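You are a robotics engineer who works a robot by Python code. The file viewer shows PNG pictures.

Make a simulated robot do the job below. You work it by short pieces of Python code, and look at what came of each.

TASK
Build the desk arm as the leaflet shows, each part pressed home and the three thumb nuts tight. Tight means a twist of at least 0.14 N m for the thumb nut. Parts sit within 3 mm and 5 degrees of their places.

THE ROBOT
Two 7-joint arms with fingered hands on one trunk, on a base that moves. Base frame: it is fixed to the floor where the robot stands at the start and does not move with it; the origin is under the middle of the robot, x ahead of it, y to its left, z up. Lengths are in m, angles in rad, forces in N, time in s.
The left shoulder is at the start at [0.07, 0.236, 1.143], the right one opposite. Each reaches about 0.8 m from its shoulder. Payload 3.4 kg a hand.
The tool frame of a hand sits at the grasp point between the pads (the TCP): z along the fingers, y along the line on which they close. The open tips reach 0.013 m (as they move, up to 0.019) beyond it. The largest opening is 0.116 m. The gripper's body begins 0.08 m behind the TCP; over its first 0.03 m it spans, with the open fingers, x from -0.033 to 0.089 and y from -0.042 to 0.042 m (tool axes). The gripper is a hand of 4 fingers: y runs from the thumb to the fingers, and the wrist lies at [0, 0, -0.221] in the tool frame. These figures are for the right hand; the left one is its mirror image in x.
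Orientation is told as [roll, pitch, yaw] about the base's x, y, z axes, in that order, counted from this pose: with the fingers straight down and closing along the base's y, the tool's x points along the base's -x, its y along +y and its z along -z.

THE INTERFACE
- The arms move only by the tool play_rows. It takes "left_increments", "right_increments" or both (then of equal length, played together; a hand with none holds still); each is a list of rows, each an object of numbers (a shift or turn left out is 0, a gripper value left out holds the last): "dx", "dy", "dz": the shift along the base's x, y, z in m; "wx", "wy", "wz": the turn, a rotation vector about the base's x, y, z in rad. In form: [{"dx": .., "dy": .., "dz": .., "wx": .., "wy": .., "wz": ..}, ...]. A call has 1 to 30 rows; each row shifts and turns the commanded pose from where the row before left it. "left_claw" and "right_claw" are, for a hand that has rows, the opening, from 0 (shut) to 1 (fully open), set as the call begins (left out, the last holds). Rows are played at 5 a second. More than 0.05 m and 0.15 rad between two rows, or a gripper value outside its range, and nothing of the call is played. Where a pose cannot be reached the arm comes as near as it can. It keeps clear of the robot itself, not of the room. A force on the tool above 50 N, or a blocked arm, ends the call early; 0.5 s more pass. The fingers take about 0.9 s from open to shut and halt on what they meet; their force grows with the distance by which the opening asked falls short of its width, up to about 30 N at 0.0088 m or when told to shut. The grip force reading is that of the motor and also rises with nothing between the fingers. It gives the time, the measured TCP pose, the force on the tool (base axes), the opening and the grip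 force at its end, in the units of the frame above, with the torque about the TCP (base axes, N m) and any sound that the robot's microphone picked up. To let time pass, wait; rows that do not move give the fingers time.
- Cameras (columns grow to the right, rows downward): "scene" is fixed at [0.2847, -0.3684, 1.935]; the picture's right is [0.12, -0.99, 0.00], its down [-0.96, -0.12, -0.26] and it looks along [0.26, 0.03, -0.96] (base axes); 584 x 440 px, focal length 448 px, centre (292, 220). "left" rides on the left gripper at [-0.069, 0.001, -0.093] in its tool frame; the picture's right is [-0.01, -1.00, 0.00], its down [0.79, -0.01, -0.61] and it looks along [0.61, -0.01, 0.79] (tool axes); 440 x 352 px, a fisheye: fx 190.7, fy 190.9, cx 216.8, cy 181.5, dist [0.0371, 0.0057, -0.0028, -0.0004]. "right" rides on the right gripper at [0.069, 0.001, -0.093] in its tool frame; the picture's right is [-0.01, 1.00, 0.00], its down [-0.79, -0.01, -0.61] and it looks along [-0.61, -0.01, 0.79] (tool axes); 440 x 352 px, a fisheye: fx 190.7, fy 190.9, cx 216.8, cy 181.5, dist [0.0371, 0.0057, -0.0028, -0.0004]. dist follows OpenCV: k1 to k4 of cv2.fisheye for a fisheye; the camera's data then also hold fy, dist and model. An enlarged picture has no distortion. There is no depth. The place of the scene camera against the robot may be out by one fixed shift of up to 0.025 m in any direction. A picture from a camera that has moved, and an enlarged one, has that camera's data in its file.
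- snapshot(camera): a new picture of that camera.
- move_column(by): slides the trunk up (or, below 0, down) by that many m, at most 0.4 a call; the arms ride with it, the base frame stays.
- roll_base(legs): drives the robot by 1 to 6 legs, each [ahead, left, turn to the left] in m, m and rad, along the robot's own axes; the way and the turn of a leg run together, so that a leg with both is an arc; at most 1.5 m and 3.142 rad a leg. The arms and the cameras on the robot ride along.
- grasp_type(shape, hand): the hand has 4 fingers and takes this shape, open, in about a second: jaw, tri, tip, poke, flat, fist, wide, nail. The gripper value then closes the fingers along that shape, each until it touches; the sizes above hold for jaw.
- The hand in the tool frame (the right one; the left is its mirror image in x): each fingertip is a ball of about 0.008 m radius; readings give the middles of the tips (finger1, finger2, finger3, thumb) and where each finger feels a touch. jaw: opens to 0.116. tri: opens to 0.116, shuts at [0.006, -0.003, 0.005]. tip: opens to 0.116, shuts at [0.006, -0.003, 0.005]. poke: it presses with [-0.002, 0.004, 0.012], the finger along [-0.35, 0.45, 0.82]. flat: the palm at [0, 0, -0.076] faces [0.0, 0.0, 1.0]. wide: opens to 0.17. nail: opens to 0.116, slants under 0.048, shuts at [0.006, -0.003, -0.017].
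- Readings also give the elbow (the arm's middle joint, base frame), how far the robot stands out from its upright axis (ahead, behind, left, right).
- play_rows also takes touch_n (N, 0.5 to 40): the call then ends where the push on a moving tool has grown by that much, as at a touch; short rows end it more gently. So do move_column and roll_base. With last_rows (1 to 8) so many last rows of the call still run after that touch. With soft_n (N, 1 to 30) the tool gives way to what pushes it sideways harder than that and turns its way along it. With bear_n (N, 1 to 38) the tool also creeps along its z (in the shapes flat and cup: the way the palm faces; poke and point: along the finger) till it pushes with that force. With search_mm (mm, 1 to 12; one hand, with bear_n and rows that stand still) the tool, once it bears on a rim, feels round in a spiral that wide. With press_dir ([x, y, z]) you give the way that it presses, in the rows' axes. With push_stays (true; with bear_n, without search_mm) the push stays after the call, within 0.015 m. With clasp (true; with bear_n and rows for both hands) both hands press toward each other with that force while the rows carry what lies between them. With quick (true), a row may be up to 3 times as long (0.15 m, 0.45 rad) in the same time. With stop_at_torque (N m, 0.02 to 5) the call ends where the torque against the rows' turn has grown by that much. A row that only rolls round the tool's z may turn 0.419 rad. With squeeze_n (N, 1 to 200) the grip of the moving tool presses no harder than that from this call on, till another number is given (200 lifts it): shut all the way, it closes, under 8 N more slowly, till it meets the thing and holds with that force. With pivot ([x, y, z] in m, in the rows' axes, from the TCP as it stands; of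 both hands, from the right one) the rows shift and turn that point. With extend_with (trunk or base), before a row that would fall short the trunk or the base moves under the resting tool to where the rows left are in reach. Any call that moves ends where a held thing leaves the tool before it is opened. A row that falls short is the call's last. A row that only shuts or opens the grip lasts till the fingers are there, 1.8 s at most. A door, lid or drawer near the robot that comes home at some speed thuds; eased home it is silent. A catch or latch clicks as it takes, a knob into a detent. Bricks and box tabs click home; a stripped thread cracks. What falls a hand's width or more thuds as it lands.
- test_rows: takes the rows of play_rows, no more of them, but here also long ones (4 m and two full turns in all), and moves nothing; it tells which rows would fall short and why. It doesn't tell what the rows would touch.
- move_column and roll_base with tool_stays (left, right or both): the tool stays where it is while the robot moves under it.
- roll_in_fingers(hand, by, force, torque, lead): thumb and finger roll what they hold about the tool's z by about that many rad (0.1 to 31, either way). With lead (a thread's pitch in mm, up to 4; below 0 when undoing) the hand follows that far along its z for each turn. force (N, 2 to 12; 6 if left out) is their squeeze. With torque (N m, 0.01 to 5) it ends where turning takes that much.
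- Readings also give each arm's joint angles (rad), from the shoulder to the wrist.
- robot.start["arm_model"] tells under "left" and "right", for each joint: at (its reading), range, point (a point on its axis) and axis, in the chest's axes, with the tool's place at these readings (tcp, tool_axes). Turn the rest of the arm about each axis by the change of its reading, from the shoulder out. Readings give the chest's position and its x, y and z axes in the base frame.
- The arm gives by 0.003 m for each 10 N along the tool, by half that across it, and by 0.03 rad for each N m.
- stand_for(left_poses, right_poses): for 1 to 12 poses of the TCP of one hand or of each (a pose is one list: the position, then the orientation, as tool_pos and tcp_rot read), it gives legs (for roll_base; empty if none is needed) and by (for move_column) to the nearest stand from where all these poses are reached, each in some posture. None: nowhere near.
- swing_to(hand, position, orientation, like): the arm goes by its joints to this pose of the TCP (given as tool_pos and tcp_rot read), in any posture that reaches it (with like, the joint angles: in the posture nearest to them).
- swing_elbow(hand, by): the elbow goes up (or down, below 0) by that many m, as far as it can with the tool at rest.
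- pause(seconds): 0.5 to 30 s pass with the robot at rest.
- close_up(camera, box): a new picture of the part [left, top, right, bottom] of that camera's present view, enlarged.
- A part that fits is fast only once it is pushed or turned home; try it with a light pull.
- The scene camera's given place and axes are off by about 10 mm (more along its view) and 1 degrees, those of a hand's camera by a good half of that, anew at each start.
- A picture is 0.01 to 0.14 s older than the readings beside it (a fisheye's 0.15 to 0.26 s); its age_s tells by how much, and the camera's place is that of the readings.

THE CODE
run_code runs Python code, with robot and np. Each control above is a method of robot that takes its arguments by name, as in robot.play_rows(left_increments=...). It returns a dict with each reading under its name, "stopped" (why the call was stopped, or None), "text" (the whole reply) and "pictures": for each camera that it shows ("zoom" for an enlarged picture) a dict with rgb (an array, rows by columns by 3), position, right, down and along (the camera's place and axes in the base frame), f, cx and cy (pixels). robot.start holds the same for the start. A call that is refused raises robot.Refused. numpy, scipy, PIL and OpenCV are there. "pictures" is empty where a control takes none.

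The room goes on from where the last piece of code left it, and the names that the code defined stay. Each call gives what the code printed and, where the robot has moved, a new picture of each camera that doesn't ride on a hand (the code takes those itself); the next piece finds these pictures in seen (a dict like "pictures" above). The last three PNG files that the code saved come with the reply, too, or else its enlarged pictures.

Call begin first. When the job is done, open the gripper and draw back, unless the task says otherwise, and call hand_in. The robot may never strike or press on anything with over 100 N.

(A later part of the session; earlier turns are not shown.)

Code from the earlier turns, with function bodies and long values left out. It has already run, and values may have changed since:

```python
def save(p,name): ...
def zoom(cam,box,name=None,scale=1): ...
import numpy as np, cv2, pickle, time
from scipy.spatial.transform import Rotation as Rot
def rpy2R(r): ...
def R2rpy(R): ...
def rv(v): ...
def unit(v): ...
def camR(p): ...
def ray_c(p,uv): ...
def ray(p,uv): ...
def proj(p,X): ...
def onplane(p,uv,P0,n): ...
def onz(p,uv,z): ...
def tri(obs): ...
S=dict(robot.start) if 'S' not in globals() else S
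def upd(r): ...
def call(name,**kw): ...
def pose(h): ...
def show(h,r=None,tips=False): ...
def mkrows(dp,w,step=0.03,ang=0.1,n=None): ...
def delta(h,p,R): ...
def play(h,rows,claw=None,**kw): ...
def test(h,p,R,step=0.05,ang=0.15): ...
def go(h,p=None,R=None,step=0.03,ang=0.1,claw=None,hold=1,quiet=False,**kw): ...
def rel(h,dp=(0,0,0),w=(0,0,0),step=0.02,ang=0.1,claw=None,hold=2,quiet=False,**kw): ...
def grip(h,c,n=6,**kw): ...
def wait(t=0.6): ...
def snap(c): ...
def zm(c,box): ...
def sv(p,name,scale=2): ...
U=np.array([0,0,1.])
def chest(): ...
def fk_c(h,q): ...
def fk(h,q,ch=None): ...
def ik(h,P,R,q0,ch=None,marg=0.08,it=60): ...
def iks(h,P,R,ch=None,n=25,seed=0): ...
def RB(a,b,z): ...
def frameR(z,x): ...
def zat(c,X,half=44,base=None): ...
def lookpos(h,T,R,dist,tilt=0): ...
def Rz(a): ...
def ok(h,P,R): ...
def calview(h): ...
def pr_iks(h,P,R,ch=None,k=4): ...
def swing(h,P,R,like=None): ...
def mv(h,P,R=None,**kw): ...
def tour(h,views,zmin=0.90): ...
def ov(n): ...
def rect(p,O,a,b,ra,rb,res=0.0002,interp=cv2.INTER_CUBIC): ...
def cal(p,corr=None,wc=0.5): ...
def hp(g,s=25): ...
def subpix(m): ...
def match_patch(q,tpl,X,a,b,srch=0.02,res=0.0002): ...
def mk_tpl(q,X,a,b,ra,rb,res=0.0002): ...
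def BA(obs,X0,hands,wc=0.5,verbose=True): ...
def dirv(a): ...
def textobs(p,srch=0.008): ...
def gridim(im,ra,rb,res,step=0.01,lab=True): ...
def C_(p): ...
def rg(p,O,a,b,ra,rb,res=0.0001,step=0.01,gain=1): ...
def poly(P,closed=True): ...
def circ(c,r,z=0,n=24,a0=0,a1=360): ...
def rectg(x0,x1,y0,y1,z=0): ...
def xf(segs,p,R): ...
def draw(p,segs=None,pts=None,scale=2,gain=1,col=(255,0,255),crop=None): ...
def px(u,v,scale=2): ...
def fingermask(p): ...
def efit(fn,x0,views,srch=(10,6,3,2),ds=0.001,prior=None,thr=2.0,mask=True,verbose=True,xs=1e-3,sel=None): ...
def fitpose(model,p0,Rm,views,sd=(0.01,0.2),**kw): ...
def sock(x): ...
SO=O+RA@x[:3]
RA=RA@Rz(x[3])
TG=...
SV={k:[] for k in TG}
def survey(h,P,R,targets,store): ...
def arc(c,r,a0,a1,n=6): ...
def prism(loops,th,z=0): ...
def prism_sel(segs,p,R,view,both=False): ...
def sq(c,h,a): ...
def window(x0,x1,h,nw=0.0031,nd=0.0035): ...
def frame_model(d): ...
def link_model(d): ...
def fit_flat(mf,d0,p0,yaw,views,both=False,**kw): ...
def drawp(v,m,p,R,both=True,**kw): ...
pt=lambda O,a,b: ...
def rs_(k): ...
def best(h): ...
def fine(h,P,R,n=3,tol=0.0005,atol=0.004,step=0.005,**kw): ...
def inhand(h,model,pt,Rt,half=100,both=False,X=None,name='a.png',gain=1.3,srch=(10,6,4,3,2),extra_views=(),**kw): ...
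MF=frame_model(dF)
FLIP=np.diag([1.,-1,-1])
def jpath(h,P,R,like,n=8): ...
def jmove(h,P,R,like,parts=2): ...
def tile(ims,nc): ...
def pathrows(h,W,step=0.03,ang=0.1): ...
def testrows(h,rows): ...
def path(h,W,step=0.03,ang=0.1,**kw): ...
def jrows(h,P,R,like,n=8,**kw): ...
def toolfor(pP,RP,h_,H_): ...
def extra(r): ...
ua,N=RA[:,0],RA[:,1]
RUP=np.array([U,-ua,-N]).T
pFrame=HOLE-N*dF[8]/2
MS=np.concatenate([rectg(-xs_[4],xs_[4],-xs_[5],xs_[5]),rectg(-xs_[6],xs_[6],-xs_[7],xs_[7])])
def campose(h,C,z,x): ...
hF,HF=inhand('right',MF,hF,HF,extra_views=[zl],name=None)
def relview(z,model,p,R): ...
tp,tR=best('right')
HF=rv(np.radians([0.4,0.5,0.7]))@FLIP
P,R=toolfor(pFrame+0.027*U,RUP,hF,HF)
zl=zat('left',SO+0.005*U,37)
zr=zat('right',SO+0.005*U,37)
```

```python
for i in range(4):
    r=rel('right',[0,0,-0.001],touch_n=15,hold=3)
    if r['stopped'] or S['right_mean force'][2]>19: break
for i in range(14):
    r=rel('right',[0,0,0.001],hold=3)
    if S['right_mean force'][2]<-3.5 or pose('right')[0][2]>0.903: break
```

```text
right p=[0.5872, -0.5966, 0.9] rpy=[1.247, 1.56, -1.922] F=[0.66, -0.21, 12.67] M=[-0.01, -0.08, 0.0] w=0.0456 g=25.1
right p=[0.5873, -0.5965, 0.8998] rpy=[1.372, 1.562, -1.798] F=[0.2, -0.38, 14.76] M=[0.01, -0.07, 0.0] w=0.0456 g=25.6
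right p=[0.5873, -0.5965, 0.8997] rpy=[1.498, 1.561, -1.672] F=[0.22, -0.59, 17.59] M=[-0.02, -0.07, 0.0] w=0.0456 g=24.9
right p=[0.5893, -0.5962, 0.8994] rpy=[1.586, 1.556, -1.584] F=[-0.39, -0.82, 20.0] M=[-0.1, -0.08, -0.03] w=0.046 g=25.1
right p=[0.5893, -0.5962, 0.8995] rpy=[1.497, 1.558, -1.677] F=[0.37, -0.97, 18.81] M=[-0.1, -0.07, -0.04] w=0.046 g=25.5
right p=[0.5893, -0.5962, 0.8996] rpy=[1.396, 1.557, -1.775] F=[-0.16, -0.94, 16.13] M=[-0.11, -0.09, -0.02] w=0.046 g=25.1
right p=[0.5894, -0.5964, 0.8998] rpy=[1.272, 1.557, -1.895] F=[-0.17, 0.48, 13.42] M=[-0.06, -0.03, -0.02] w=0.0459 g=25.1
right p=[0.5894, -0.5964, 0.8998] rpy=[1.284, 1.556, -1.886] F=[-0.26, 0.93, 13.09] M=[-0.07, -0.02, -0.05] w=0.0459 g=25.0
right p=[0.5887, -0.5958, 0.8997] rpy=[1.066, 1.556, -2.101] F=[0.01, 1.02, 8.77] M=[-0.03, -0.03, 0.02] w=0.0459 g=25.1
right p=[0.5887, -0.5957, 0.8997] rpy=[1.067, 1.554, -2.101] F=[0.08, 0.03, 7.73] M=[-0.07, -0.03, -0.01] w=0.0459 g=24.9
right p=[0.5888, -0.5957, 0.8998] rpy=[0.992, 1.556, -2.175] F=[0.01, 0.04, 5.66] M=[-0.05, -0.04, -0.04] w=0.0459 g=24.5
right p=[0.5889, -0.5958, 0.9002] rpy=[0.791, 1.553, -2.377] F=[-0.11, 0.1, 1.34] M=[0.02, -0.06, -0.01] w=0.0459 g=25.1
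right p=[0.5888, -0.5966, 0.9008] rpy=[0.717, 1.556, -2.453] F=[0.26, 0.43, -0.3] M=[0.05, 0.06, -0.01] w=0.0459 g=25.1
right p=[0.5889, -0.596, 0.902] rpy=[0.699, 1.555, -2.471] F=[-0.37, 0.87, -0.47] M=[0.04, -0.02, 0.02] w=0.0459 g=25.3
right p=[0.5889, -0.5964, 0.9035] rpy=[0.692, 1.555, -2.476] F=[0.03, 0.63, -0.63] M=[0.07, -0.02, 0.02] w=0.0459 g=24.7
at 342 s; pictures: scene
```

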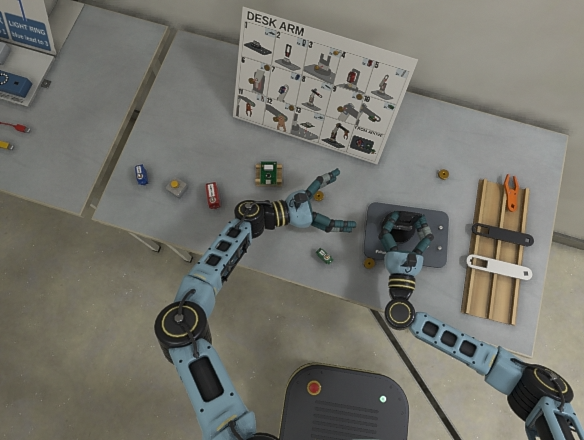

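```python
for i in range(9):
    r=rel('right',[0,0,-0.001],touch_n=15,hold=2,quiet=True)
    if r['stopped'] or S['right_mean force'][2]>6: break
show('right')
rel('right',[0,0,0.0015],hold=2)
grip('right',0.62,n=5)
rel('right',-0.05*N+0.005*U,step=0.01)
mv('right',[0.50,-0.60,0.92],frameR(N,U),claw=1); wait(0.6)
zr=zat('right',SO+0.04*U,70); zl=zat('left',SO+0.04*U,60)
V=[zr,zl]
p1,R1=fitpose(MF,pFrame,RUP,V,sel=[prism_sel(MF,pFrame,RUP,v) for v in V],srch=(5,3,2))
print((p1-pFrame)*1000,np.degrees(Rot.from_matrix(R1@RUP.T).as_rotvec()))
sv(tile([drawp(v,MF,p1,R1,gain=1.5,scale=1.6) for v in V],2),'a.png',1)
```

```text
right p=[0.5887, -0.5962, 0.8997] rpy=[1.036, 1.556, -2.135] F=[-0.09, 0.42, 7.18] M=[-0.09, 0.0, 0.02] w=0.046 g=25.2
right p=[0.5888, -0.5962, 0.8998] rpy=[0.959, 1.555, -2.211] F=[-0.58, -0.52, 5.93] M=[-0.06, -0.05, -0.01] w=0.046 g=24.8
right p=[0.5889, -0.5964, 0.9001] rpy=[0.944, 1.553, -2.226] F=[-0.06, -0.01, 0.03] M=[-0.01, -0.02, 0.01] w=0.0714 g=0.0
   tips=[[0.0185, 0.0436, 0.0041], [-0.0199, 0.0435, 0.0033], [-0.0186, -0.0435, 0.0045], [0.0196, -0.0443, 0.0054]]
right p=[0.5373, -0.5956, 0.9052] rpy=[0.914, 1.553, -2.254] F=[-0.17, -0.14, 0.26] M=[0.0, 0.0, -0.03] w=0.0714 g=0.1
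right p=[0.5009, -0.5996, 0.9172] rpy=[-0.177, 1.562, 2.943] F=[-0.3, -0.4, 0.5] M=[0.0, -0.01, 0.03] w=0.1149 g=0.0
   err [-0.9 -0.4  2.8] [-0.0998 -0.494  -0.0947]
efit n=839/1984 med|r|=0.24px inl=0.83
[ 0.491  -0.5516 -0.5338] [-0.2168 -0.1406 -0.5113]
at 352 s; pictures: scene, a.png
```

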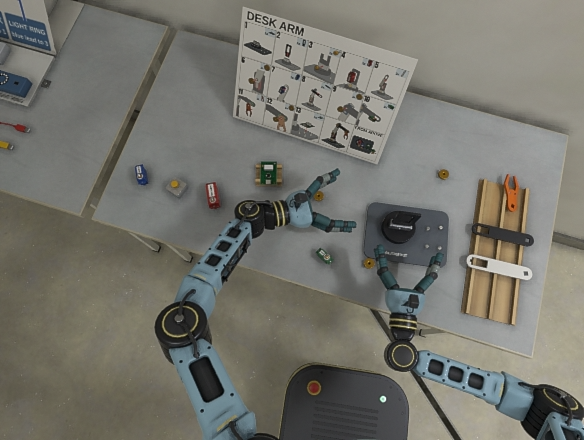

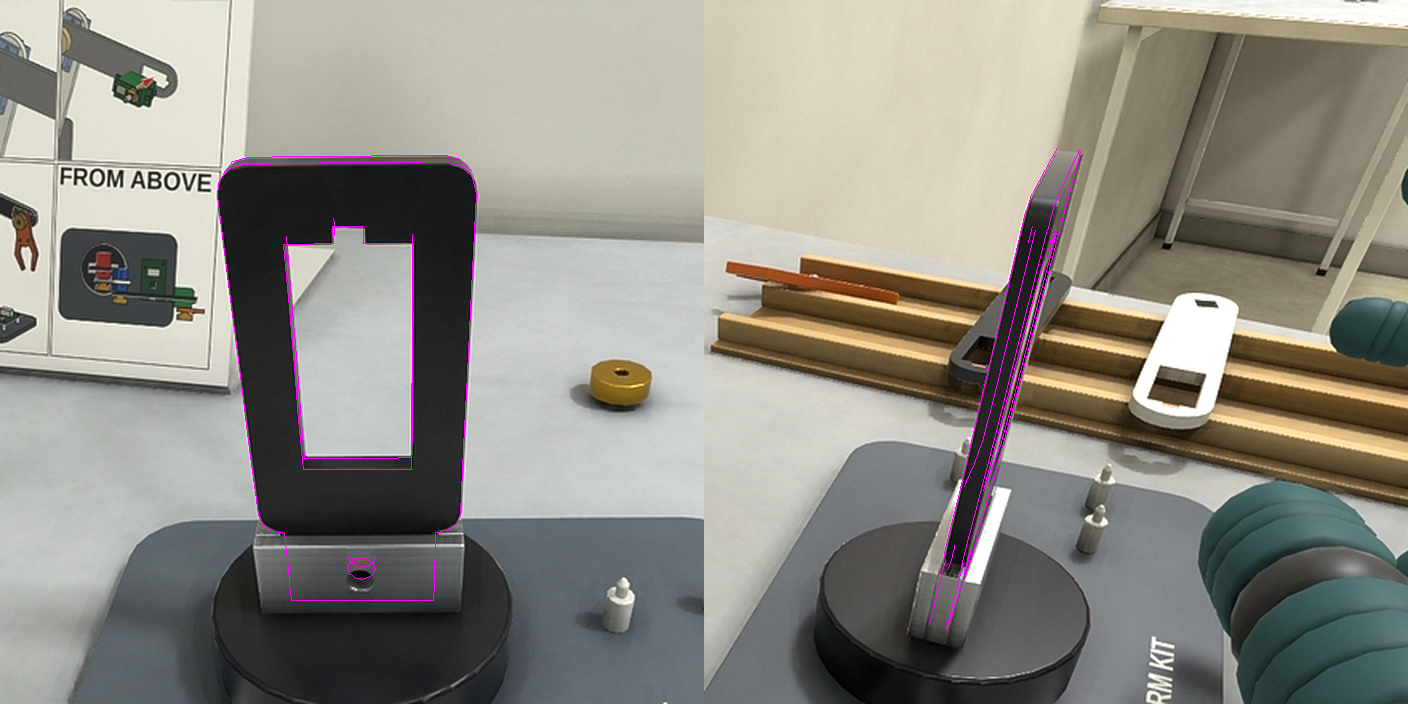

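```python
mv('right',[0.46,-0.72,0.95],frameR(N,U))
mv('left',[0.50,-0.28,0.99],frameR(dirv(-30),-U)); print(S['left_joint angles'])
QDNL=[1.2,0.9,-1.3,1.8,1.4,-1.6,0.3]
jpath('left',[0.45,-0.22,0.98],frameR(-U,-dirv(-110)),QDNL)
```

```text
right p=[0.4608, -0.7213, 0.9503] rpy=[-0.798, 1.567, 2.322] F=[-0.6, -0.5, 0.4] M=[-0.01, 0.01, -0.02] w=0.115 g=0.1
   err [-0.8  1.3 -0.3] [-0.1591 -0.1483 -0.0947]
left p=[0.5016, -0.2793, 0.9915] rpy=[1.667, -1.569, -2.215] F=[0.2, -0.4, 0.8] M=[0.0, 0.0, 0.02] w=0.1158 g=0.1
   err [-1.6 -0.7 -1.5] [-0.0823  0.0618  0.067 ]
[0.241, 1.635, -0.995, 2.04, 1.299, 0.693, 1.52]
q1 [ 1.25  1.31 -1.19  1.88  1.51 -1.66  0.21] 8.112305807632031e-05
  0.00 [ 0.499 -0.277  0.992] z [ 0.85 -0.52  0.  ] wrist [ 0.31 -0.16  0.99] elbow [ 0.11 -0.06  1.19]
  0.12 [ 0.52  -0.279  0.966] z [ 0.84 -0.5  -0.19] wrist [ 0.33 -0.17  1.01] elbow [ 0.11 -0.06  1.18]
  0.25 [ 0.532 -0.278  0.944] z [ 0.8  -0.47 -0.37] wrist [ 0.36 -0.17  1.03] elbow [ 0.11 -0.06  1.18]
  0.38 [ 0.536 -0.276  0.928] z [ 0.72 -0.43 -0.55] wrist [ 0.38 -0.18  1.05] elbow [ 0.12 -0.06  1.17]
  0.50 [ 0.531 -0.271  0.92 ] z [ 0.61 -0.38 -0.7 ] wrist [ 0.4  -0.19  1.07] elbow [ 0.13 -0.06  1.17]
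  0.62 [ 0.519 -0.263  0.919] z [ 0.47 -0.31 -0.82] wrist [ 0.41 -0.19  1.1 ] elbow [ 0.14 -0.07  1.16]
  0.75 [ 0.501 -0.252  0.929] z [ 0.32 -0.22 -0.92] wrist [ 0.43 -0.2   1.13] elbow [ 0.16 -0.07  1.16]
  0.88 [ 0.477 -0.238  0.949] z [ 0.16 -0.12 -0.98] wrist [ 0.44 -0.21  1.17] elbow [ 0.17 -0.07  1.17]
  1.00 [ 0.45 -0.22  0.98] z [ 0. -0. -1.] wrist [ 0.45 -0.22  1.2 ] elbow [ 0.18 -0.08  1.17]
at 357 s; pictures: scene
```

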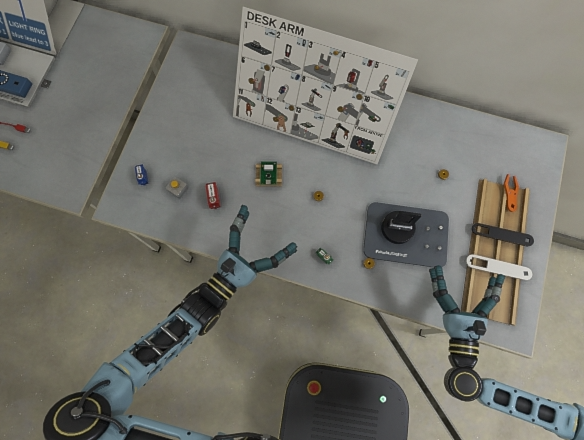

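```python
jrows('left',[0.45,-0.22,0.98],frameR(-U,-dirv(-110)),QDNL)
r=call('roll_base',legs=[[-0.01,0.29,0],[0.10,0,0]]); print(S['robot x, y, heading'],S['chest position'],extra(r)); show('left'); show('right')
sc=cal(snap('scene'))
TG.update(blue=onz(sc,(139.5,174),0.84),pin=onz(sc,(175,184.5),0.84),red=onz(sc,(212,195),0.845),board=onz(sc,(268.5,173),0.82),nut1=onz(sc,(318.7,195.6),0.816),green=onz(sc,(324,255),0.835),nut2=onz(sc,(369.3,263.3),0.816),nut3=onz(sc,(443.5,174),0.816))
print(TG)
T3={k:(TG[k]-[0,0,0.01],0.045) for k in('blue','pin','red')}
for P,R in [([0.60,-0.05,0.93],frameR(-U,-dirv(-110))),([0.60,0.03,0.93],frameR(-U,-dirv(180))),([0.58,-0.08,0.92],frameR(-U,-dirv(180))),([0.62,-0.02,0.93],frameR(-U,-dirv(110))),([0.62,0.10,0.93],frameR(-U,-dirv(130))),([0.62,-0.02,0.92],frameR(-U,-dirv(-90))),([0.60,-0.13,0.92],frameR(-U,-dirv(-90)))]:
    survey('left',np.array(P),R,T3,SV)
sv(tile([p['rgb'] for k in('pin','red','blue') for p in SV[k]],len(SV['pin'])),'a.png',0.55)
```

```text
left p=[0.4497, -0.2201, 0.9829] rpy=[0.006, -0.003, -1.939] F=[0.2, 0.1, 0.8] M=[0.0, 0.01, 0.0] w=0.1158 g=0.0
   q [1.094, 1.316, -1.018, 1.892, 1.489, -1.684, 0.202] elbow [0.1778, -0.0765, 1.1744]
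[0.1022, -0.2826, -0.035] [0.1026, -0.283, 1.1999] []
left p=[0.5469, 0.0643, 0.9826] rpy=[0.004, -0.003, -1.939] F=[-0.6, 0.2, -0.5] M=[0.02, -0.01, -0.02] w=0.1158 g=0.1
right p=[0.5577, -0.4354, 0.9514] rpy=[-1.21, 1.571, 1.908] F=[-0.3, -0.2, -0.4] M=[0.03, 0.0, 0.0] w=0.115 g=0.0
{'frame': array([ 0.43 , -0.85 ,  0.828]), 'white': array([ 0.52 , -0.85 ,  0.828]), 'black': array([ 0.603, -0.86 ,  0.828]), 'orange': array([ 0.718, -0.88 ,  0.82 ]), 'blue': array([0.6523, 0.0802, 0.84  ]), 'pin': array([ 0.6347, -0.0162,  0.84  ]), 'red': array([ 0.6161, -0.1162,  0.845 ]), 'board': array([ 0.7012, -0.2484,  0.82  ]), 'nut1': array([ 0.6556, -0.386 ,  0.816 ]), 'green': array([ 0.4971, -0.414 ,  0.835 ]), 'nut2': array([ 0.493 , -0.5296,  0.816 ]), 'nut3': array([ 0.7534, -0.7074,  0.816 ])}
ok [ 0.6  -0.05  0.93] [1.098, 0.894, -1.107, 1.712, 1.295, -1.686, 0.398]
ok [0.6  0.03 0.93] [1.121, 1.08, -1.138, 1.672, 1.365, -1.616, -1.021]
ok [ 0.58 -0.08  0.92] [1.133, 0.887, -1.201, 1.801, 1.306, -1.653, -0.709]
ok [ 0.62 -0.02  0.93] [1.211, 0.929, -1.237, 1.602, 1.358, -1.618, -2.143]
ok [0.62 0.1  0.93] [1.161, 1.121, -1.168, 1.47, 1.393, -1.581, -2.117]
ok [ 0.62 -0.02  0.92] [1.122, 0.902, -1.133, 1.599, 1.299, -1.651, 0.637]
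ok [ 0.6  -0.13  0.92] [1.124, 0.686, -1.182, 1.665, 1.237, -1.691, 0.904]
at 388 s; pictures: scene, a.png
```

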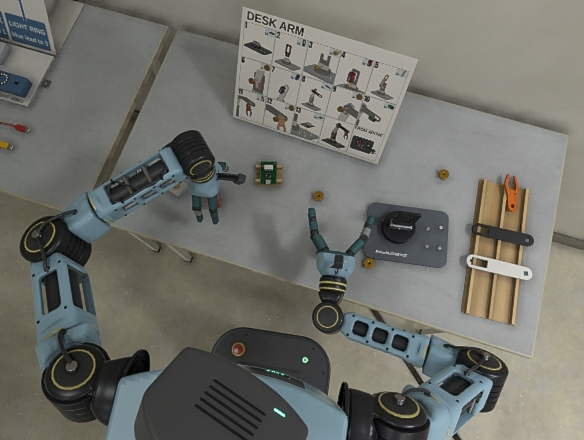

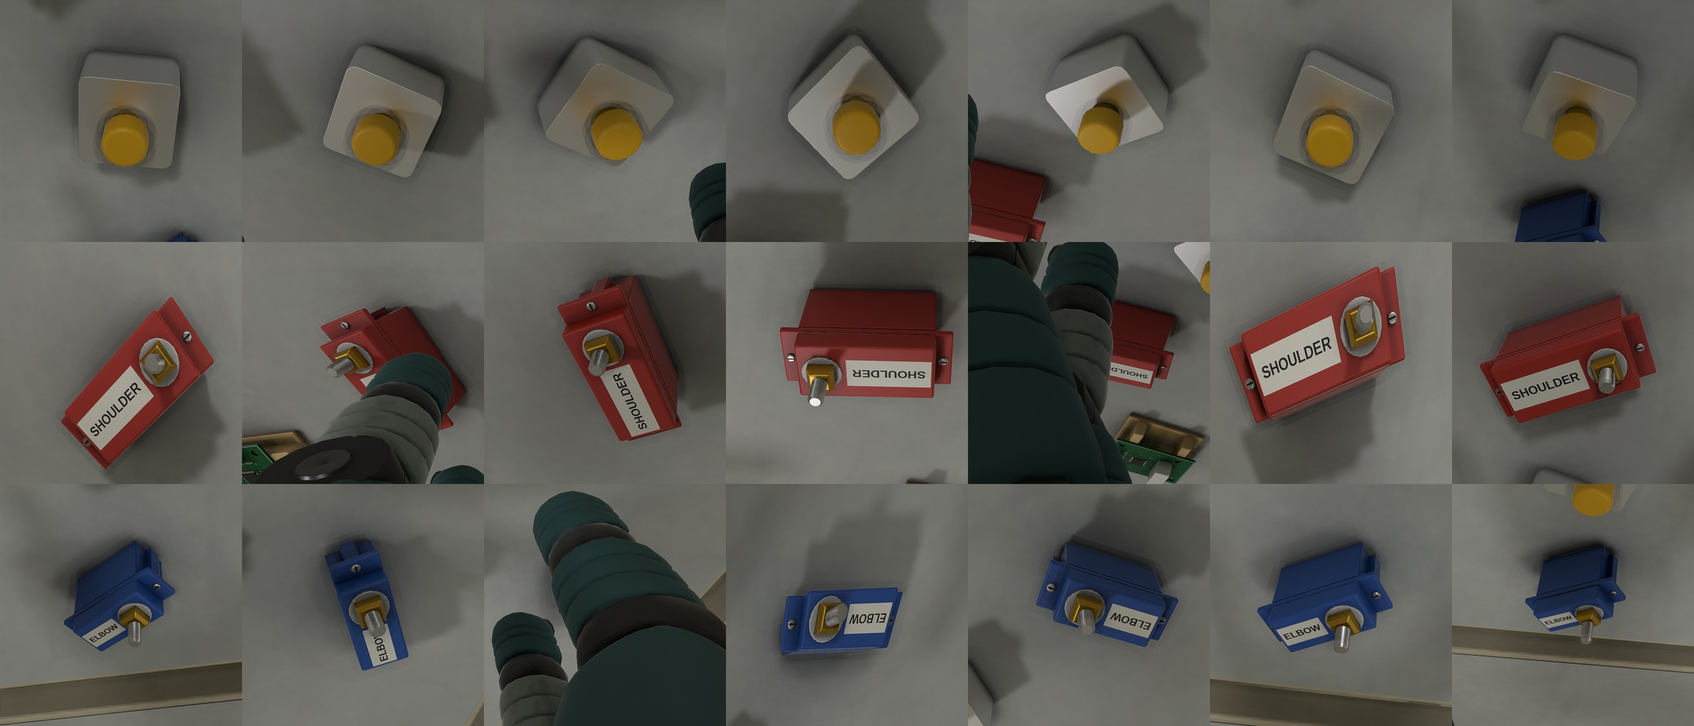

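```python
sv(tile([draw(SV['pin'][i],gain=1.5,scale=1.5) for i in(3,4,6)],3),'a.png',1)
sv(tile([draw(SV['red'][i],gain=1.6,scale=1.8) for i in(2,3,5,6)],2),'b.png',1)
```

```text
at 388 s; pictures: a.png, b.png
```

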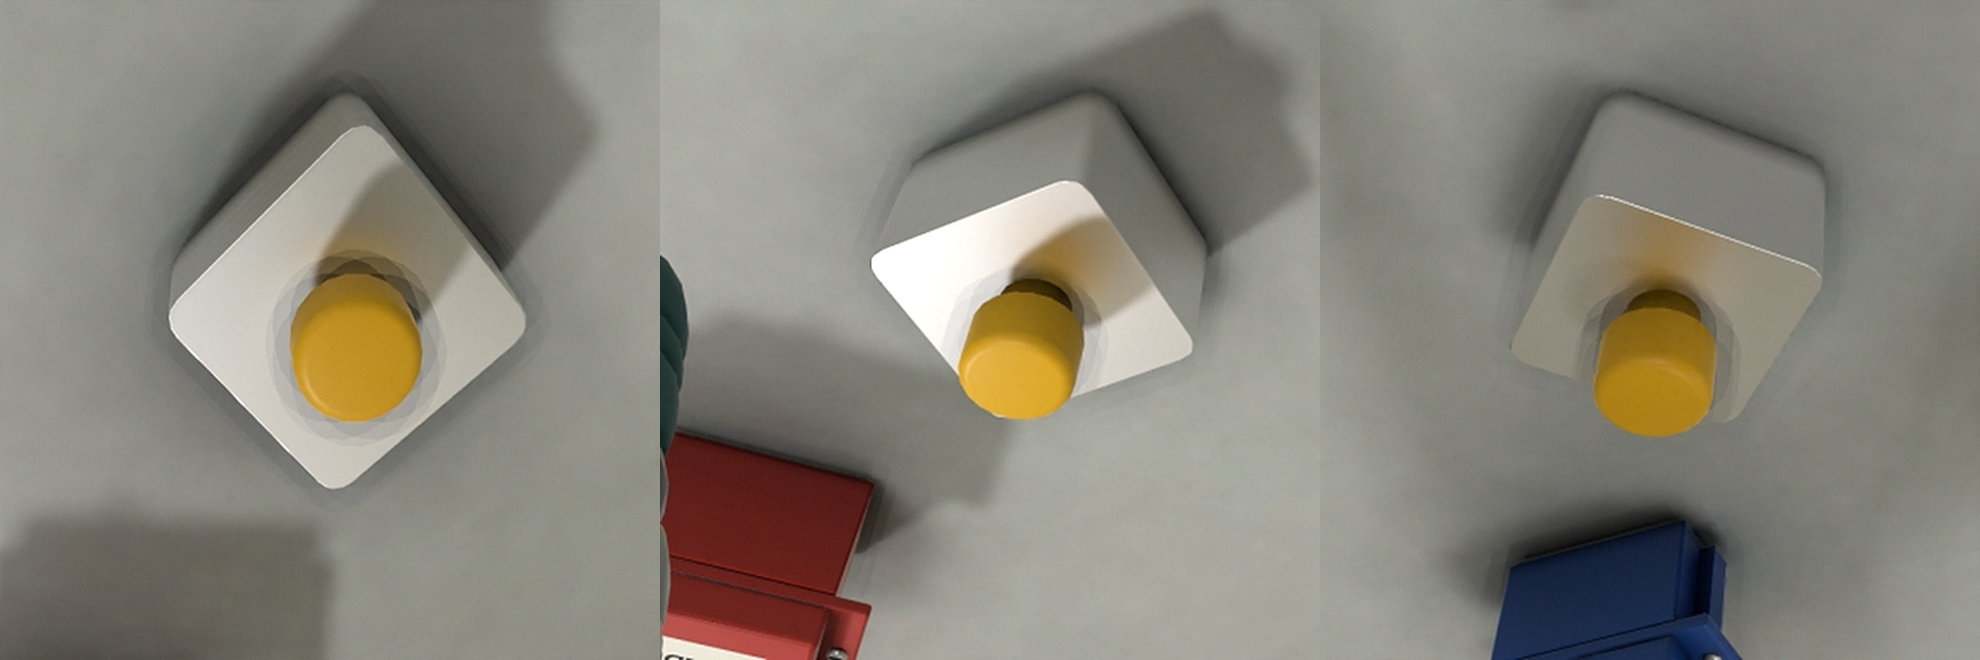

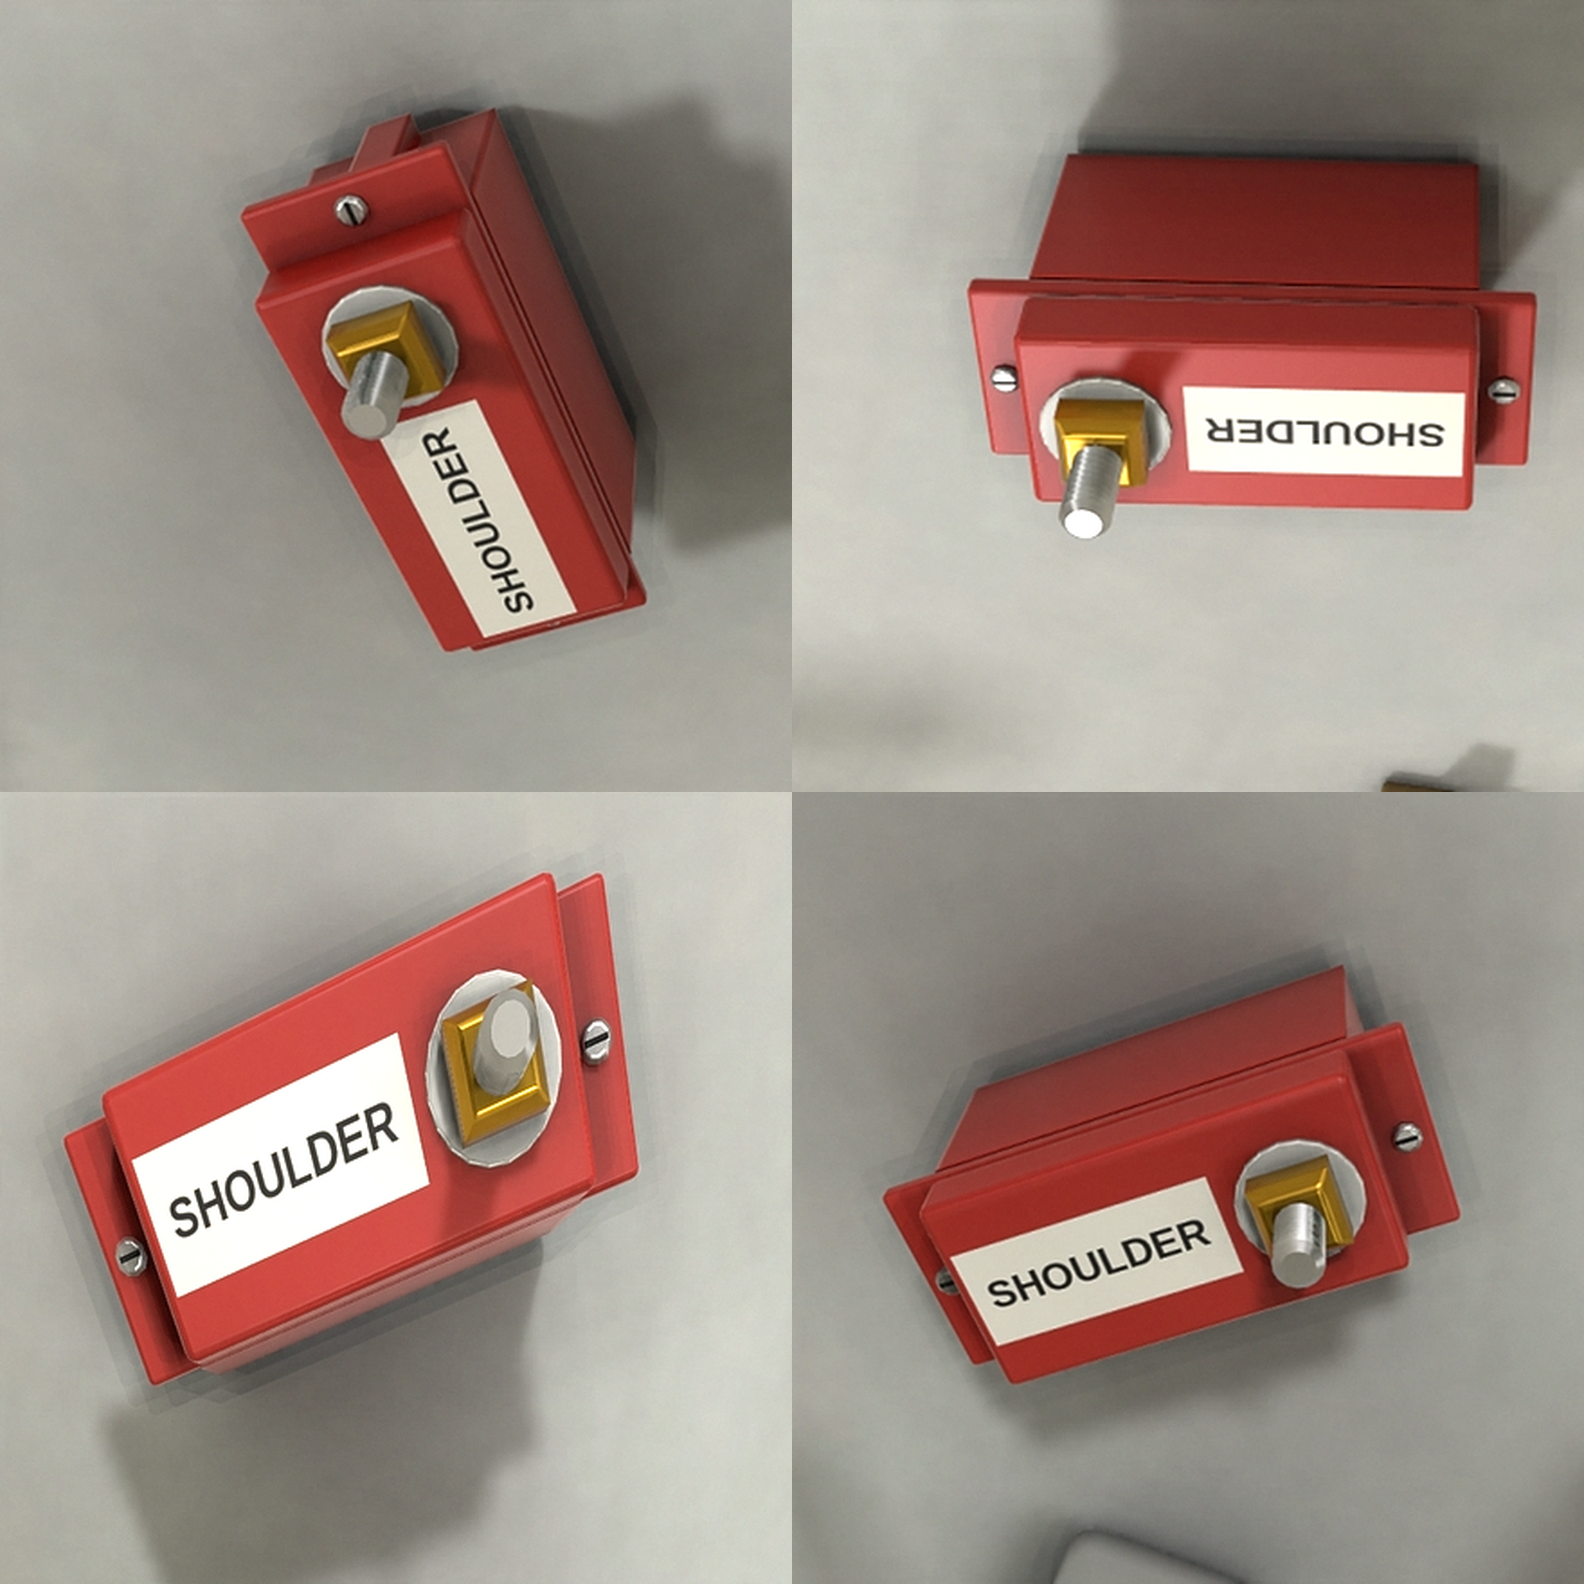

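```python
def tpx(u,v,scale): 
    n=440*scale; return px(u%n,v%n,scale)
def trip(views,pts,scale): return tri([(C_(views[i]),tpx(*uv,scale)) for i,uv in pts.items()])
V=SV['red']; PT={}
for n,d in dict(TL={5:(133,1161),6:(950,1256),3:(1462,477),2:(484,637)},TR={5:(398,1034),6:(1204,1177),3:(1189,470)},BR={5:(429,1184),6:(1243,1272),3:(1183,387),2:(473,400)},BL={5:(178,1297),6:(999,1345),3:(1466,393),2:(577,612)},
  tip={2:(368,419),3:(1083,523),5:(511,1024),6:(1297,1268)},sc1={2:(350,212),3:(1004,380),5:(597,1042),6:(1408,1138)},sc2={3:(1504,393),5:(130,1256)},
  fU={2:(241,213),3:(990,451),5:(601,875),6:(1402,1026)},fD={2:(445,146),3:(968,292),5:(637,1172),6:(1459,1219)},bot={2:(495,109),3:(1068,154)},top={2:(460,237),3:(1015,342),5:(594,1187),6:(1408,1266)},
  sq={2:(404,316),3:(1057,424),5:(549,1103),6:(1353,1241)}).items():
    PT[n],e=trip(V,d,1.8); print(n,PT[n],(e*1000).round(1))
xr=unit((PT['TR']+PT['BR']-PT['TL']-PT['BL'])*[1,1,0]); yR=np.arctan2(xr[1],xr[0]); print(np.degrees(yR))
for n in PT: print(n,(Rz(yR).T@(PT[n]-[PT['tip'][0],PT['tip'][1],PT['TL'][2]])*1000).round(1))
print(trip(SV['pin'],{3:(353,366),4:(1017,378),6:(1653,398)},1.5))
print(trip(SV['pin'],{3:(362,127),4:(1072,182)},1.5))
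```

```text
TL [ 0.647  -0.1108  0.8424] [0.9 0.7 0.9 0.2]
TR [ 0.6158 -0.1204  0.8427] [0.9 0.6 0.7]
BR [ 0.6119 -0.1081  0.8427] [1.  0.5 0.7 0.2]
BL [ 0.6432 -0.0984  0.8425] [0.9 0.8 0.9 0.1]
tip [ 0.6048 -0.1171  0.8591] [0.3 0.7 0.5 0.4]
sc1 [ 0.5919 -0.1211  0.8342] [0.1 0.7 0.9 0.7]
sc2 [ 0.6496 -0.102   0.837 ] [0. 0.]
fU [ 0.5925 -0.1341  0.8326] [0.3 0.8 0.8 0.6]
fD [ 0.5852 -0.1099  0.8332] [0.5 1.  0.8 0.6]
bot [ 0.5918 -0.1075  0.8039] [0.4 0.4]
top [ 0.592  -0.1079  0.8421] [0.4 1.1 1.2 0.8]
sq [ 0.5988 -0.114   0.8472] [0.3 1.1 1.1 0.7]
-162.79349813434413
TL [-42.3   6.4   0. ]
TR [-9.5  6.4  0.2]
BR [-9.5 -6.5  0.2]
BL [-42.3  -6.5   0. ]
tip [ 0.   0.  16.6]
sc1 [13.5 -0.1 -8.2]
sc2 [-47.3  -1.2  -5.4]
fU [16.8 12.6 -9.8]
fD [ 16.5 -12.7  -9.3]
bot [  9.6 -13.  -38.6]
top [  9.4 -12.6  -0.3]
sq [ 4.8 -4.7  4.8]
(array([ 0.6367, -0.0133,  0.8431]), array([0.0011, 0.0013, 0.0008]))
(array([0.6292, 0.0111, 0.8242]), array([0.0001, 0.0001]))
at 388 s; pictures: none, as the robot has not moved
```

```python
src=r'''
def boxsegs(b):
    x0,x1,y0,y1,z0,z1=b
    v=np.array([[[x,y,z0],[x,y,z1]] for x in(x0,x1) for y in(y0,y1)])
    return np.concatenate([rectg(x0,x1,y0,y1,z0),rectg(x0,x1,y0,y1,z1),v])
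def subdiv(s,n):
    t=np.linspace(0,1,n+1); return np.concatenate([np.stack([s[:,0]*(1-a)+s[:,1]*a,s[:,0]*(1-b)+s[:,1]*b],1) for a,b in zip(t[:-1],t[1:])])
def vis_sel(segs,boxes,p,R,view,shr=0.0003):
    c=R.T@(C_(view)['position']-p); M=segs.mean(1); D=c-M; vis=np.ones(len(M),bool)
    for b in boxes:
        lo=np.array(b[0::2])+shr; hi=np.array(b[1::2])-shr
        t0=(lo-M)/(D+1e-12); t1=(hi-M)/(D+1e-12)
        a=np.minimum(t0,t1).max(1); e=np.maximum(t0,t1).min(1)
        vis&=~((e>np.maximum(a,0))&(a<1))
    return list(np.nonzero(vis)[0])
SN='xa xb hw H zf tf ear l0 l1 lw sh sz sa zt dr'.split()
def servo_boxes(d):
    xa,xb,hw,H,zf,tf,ear,l0,l1,lw,sh,sz,sa,zt,dr=d
    return [(xb,xa,-hw,hw,-H,0),(xb-ear,xa+ear,-hw,hw,-zf-tf,-zf),(xa,xa+0.003,-0.0026,0.0026,-H,-zf-tf),(-sh,sh,-sh,sh,0,sz),(-.003,.003,-.003,.003,0,zt-0.0008)]
def servo_model(d):
    xa,xb,hw,H,zf,tf,ear,l0,l1,lw,sh,sz,sa,zt,dr=d; B=servo_boxes(d)
    s=[subdiv(boxsegs(B[0]),8),subdiv(boxsegs(B[1]),8),subdiv(boxsegs(B[2]),4),subdiv(rectg(l0,l1,-lw,lw,0),4),
       subdiv(xf(rectg(-sh,sh,-sh,sh,sz),np.zeros(3),Rz(sa)),2),circ((0,0),dr,0.0005,16),circ((0,0),0.002,zt,8)]
    return np.concatenate(s)
def servo_sel(d,p,R,v): return vis_sel(servo_model(d),servo_boxes(d),p,R,v)
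def fit_servo(d0,p0,yaw,V,**kw):
    d0=np.array(d0,float); sel=[servo_sel(d0,p0,Rz(yaw),v) for v in V]
    pr=np.r_[[.003]*3,.1,[.002]*12,.1,.002,.002]
    x=efit(lambda x:xf(servo_model(x[4:]),x[:3],Rz(x[3])),np.r_[p0,yaw,d0],V,sel=sel,prior=pr,**kw)
    print(x[:3],np.degrees(x[3]),{n:round(float(v*1000 if n!='sa' else np.degrees(v)),1) for n,v in zip(SN,x[4:])})
    return x[:3],x[3],x[4:]
def draws(v,d,p,R,**kw): return draw(v,xf(servo_model(d)[servo_sel(d,p,R,v)],p,R),**kw)
def register(v,segs,sel=None,sd=(0.0007,0.002),srch=(6,4,2),**kw):
    """return a calibrated copy of view v, shifted so that the static segs fit it"""
    q=C_(v); c=q['position']
    x=efit(lambda x:xf(segs-c,c+x[:3],rv(x[3:])),np.zeros(6),[q],sel=[sel],prior=[sd[0]*3]*3+[sd[1]*3]*3,srch=srch,verbose=False,**kw)
    R=rv(x[3:]); q=dict(q); q['position']=c-R.T@x[:3]; q['right'],q['down'],q['along']=(R.T@camR(q)).T
    if 'tp' in q: q['tp']=c+R.T@(q['tp']-c-x[:3]); q['tR']=R.T@q['tR']
    q['reg']=x; return q
'''
open('/workdir/tools14.py','w').write(src); exec(src)
V=[SV['red'][i] for i in(0,2,3,5,6)]
pR,yR,dR=fit_servo([.0095,-.0445,.0127,.039,.0095,.0025,.007,-.0423,-.0095,.0065,.005,.005,0,.0166,.0075],np.array([0.6048,-0.1171,0.8425]),yR,V,srch=(6,4,3))
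V=[register(v,xf(servo_model(dR),pR,Rz(yR)),servo_sel(dR,pR,Rz(yR),v)) for v in V]; print([ (v['reg'][:3]*1000).round(1) for v in V])
pR,yR,dR=fit_servo(dR,pR,yR,V,srch=(3,2,2))
sv(tile([draws(v,dR,pR,Rz(yR),gain=1.6,scale=1.8) for v in V[1:]],2),'a.png',1)
sv(tile([draw(SV['blue'][i],gain=1.8,scale=1.8) for i in(1,3,4,5)],2),'b.png',1)
```

```text
efit n=2739/5440 med|r|=0.81px inl=0.55
[ 0.6047 -0.1172  0.8418] -162.8848982321213 {'xa': 10.0, 'xb': -43.9, 'hw': 13.6, 'H': 37.9, 'zf': 9.5, 'tf': -0.1, 'ear': 7.0, 'l0': -42.5, 'l1': -9.5, 'lw': 6.5, 'sh': 5.8, 'sz': 5.5, 'sa': 1.1, 'zt': 18.0, 'dr': 7.8}
[array([-1.5,  3.3, -2.5]), array([ 6.8, -0.2, -0.9]), array([ 1.8, -6.2,  3.5]), array([ 0.2,  0.3, -0.2]), array([ 0.5, -0. , -0.9])]
efit n=2948/5640 med|r|=0.38px inl=0.80
[ 0.6047 -0.1172  0.8418] -162.88041432973876 {'xa': 10.0, 'xb': -43.9, 'hw': 13.5, 'H': 38.0, 'zf': 9.7, 'tf': -0.0, 'ear': 7.0, 'l0': -42.6, 'l1': -9.5, 'lw': 6.6, 'sh': 5.4, 'sz': 5.5, 'sa': 0.8, 'zt': 17.4, 'dr': 8.0}
at 388 s; pictures: a.png, b.png
```

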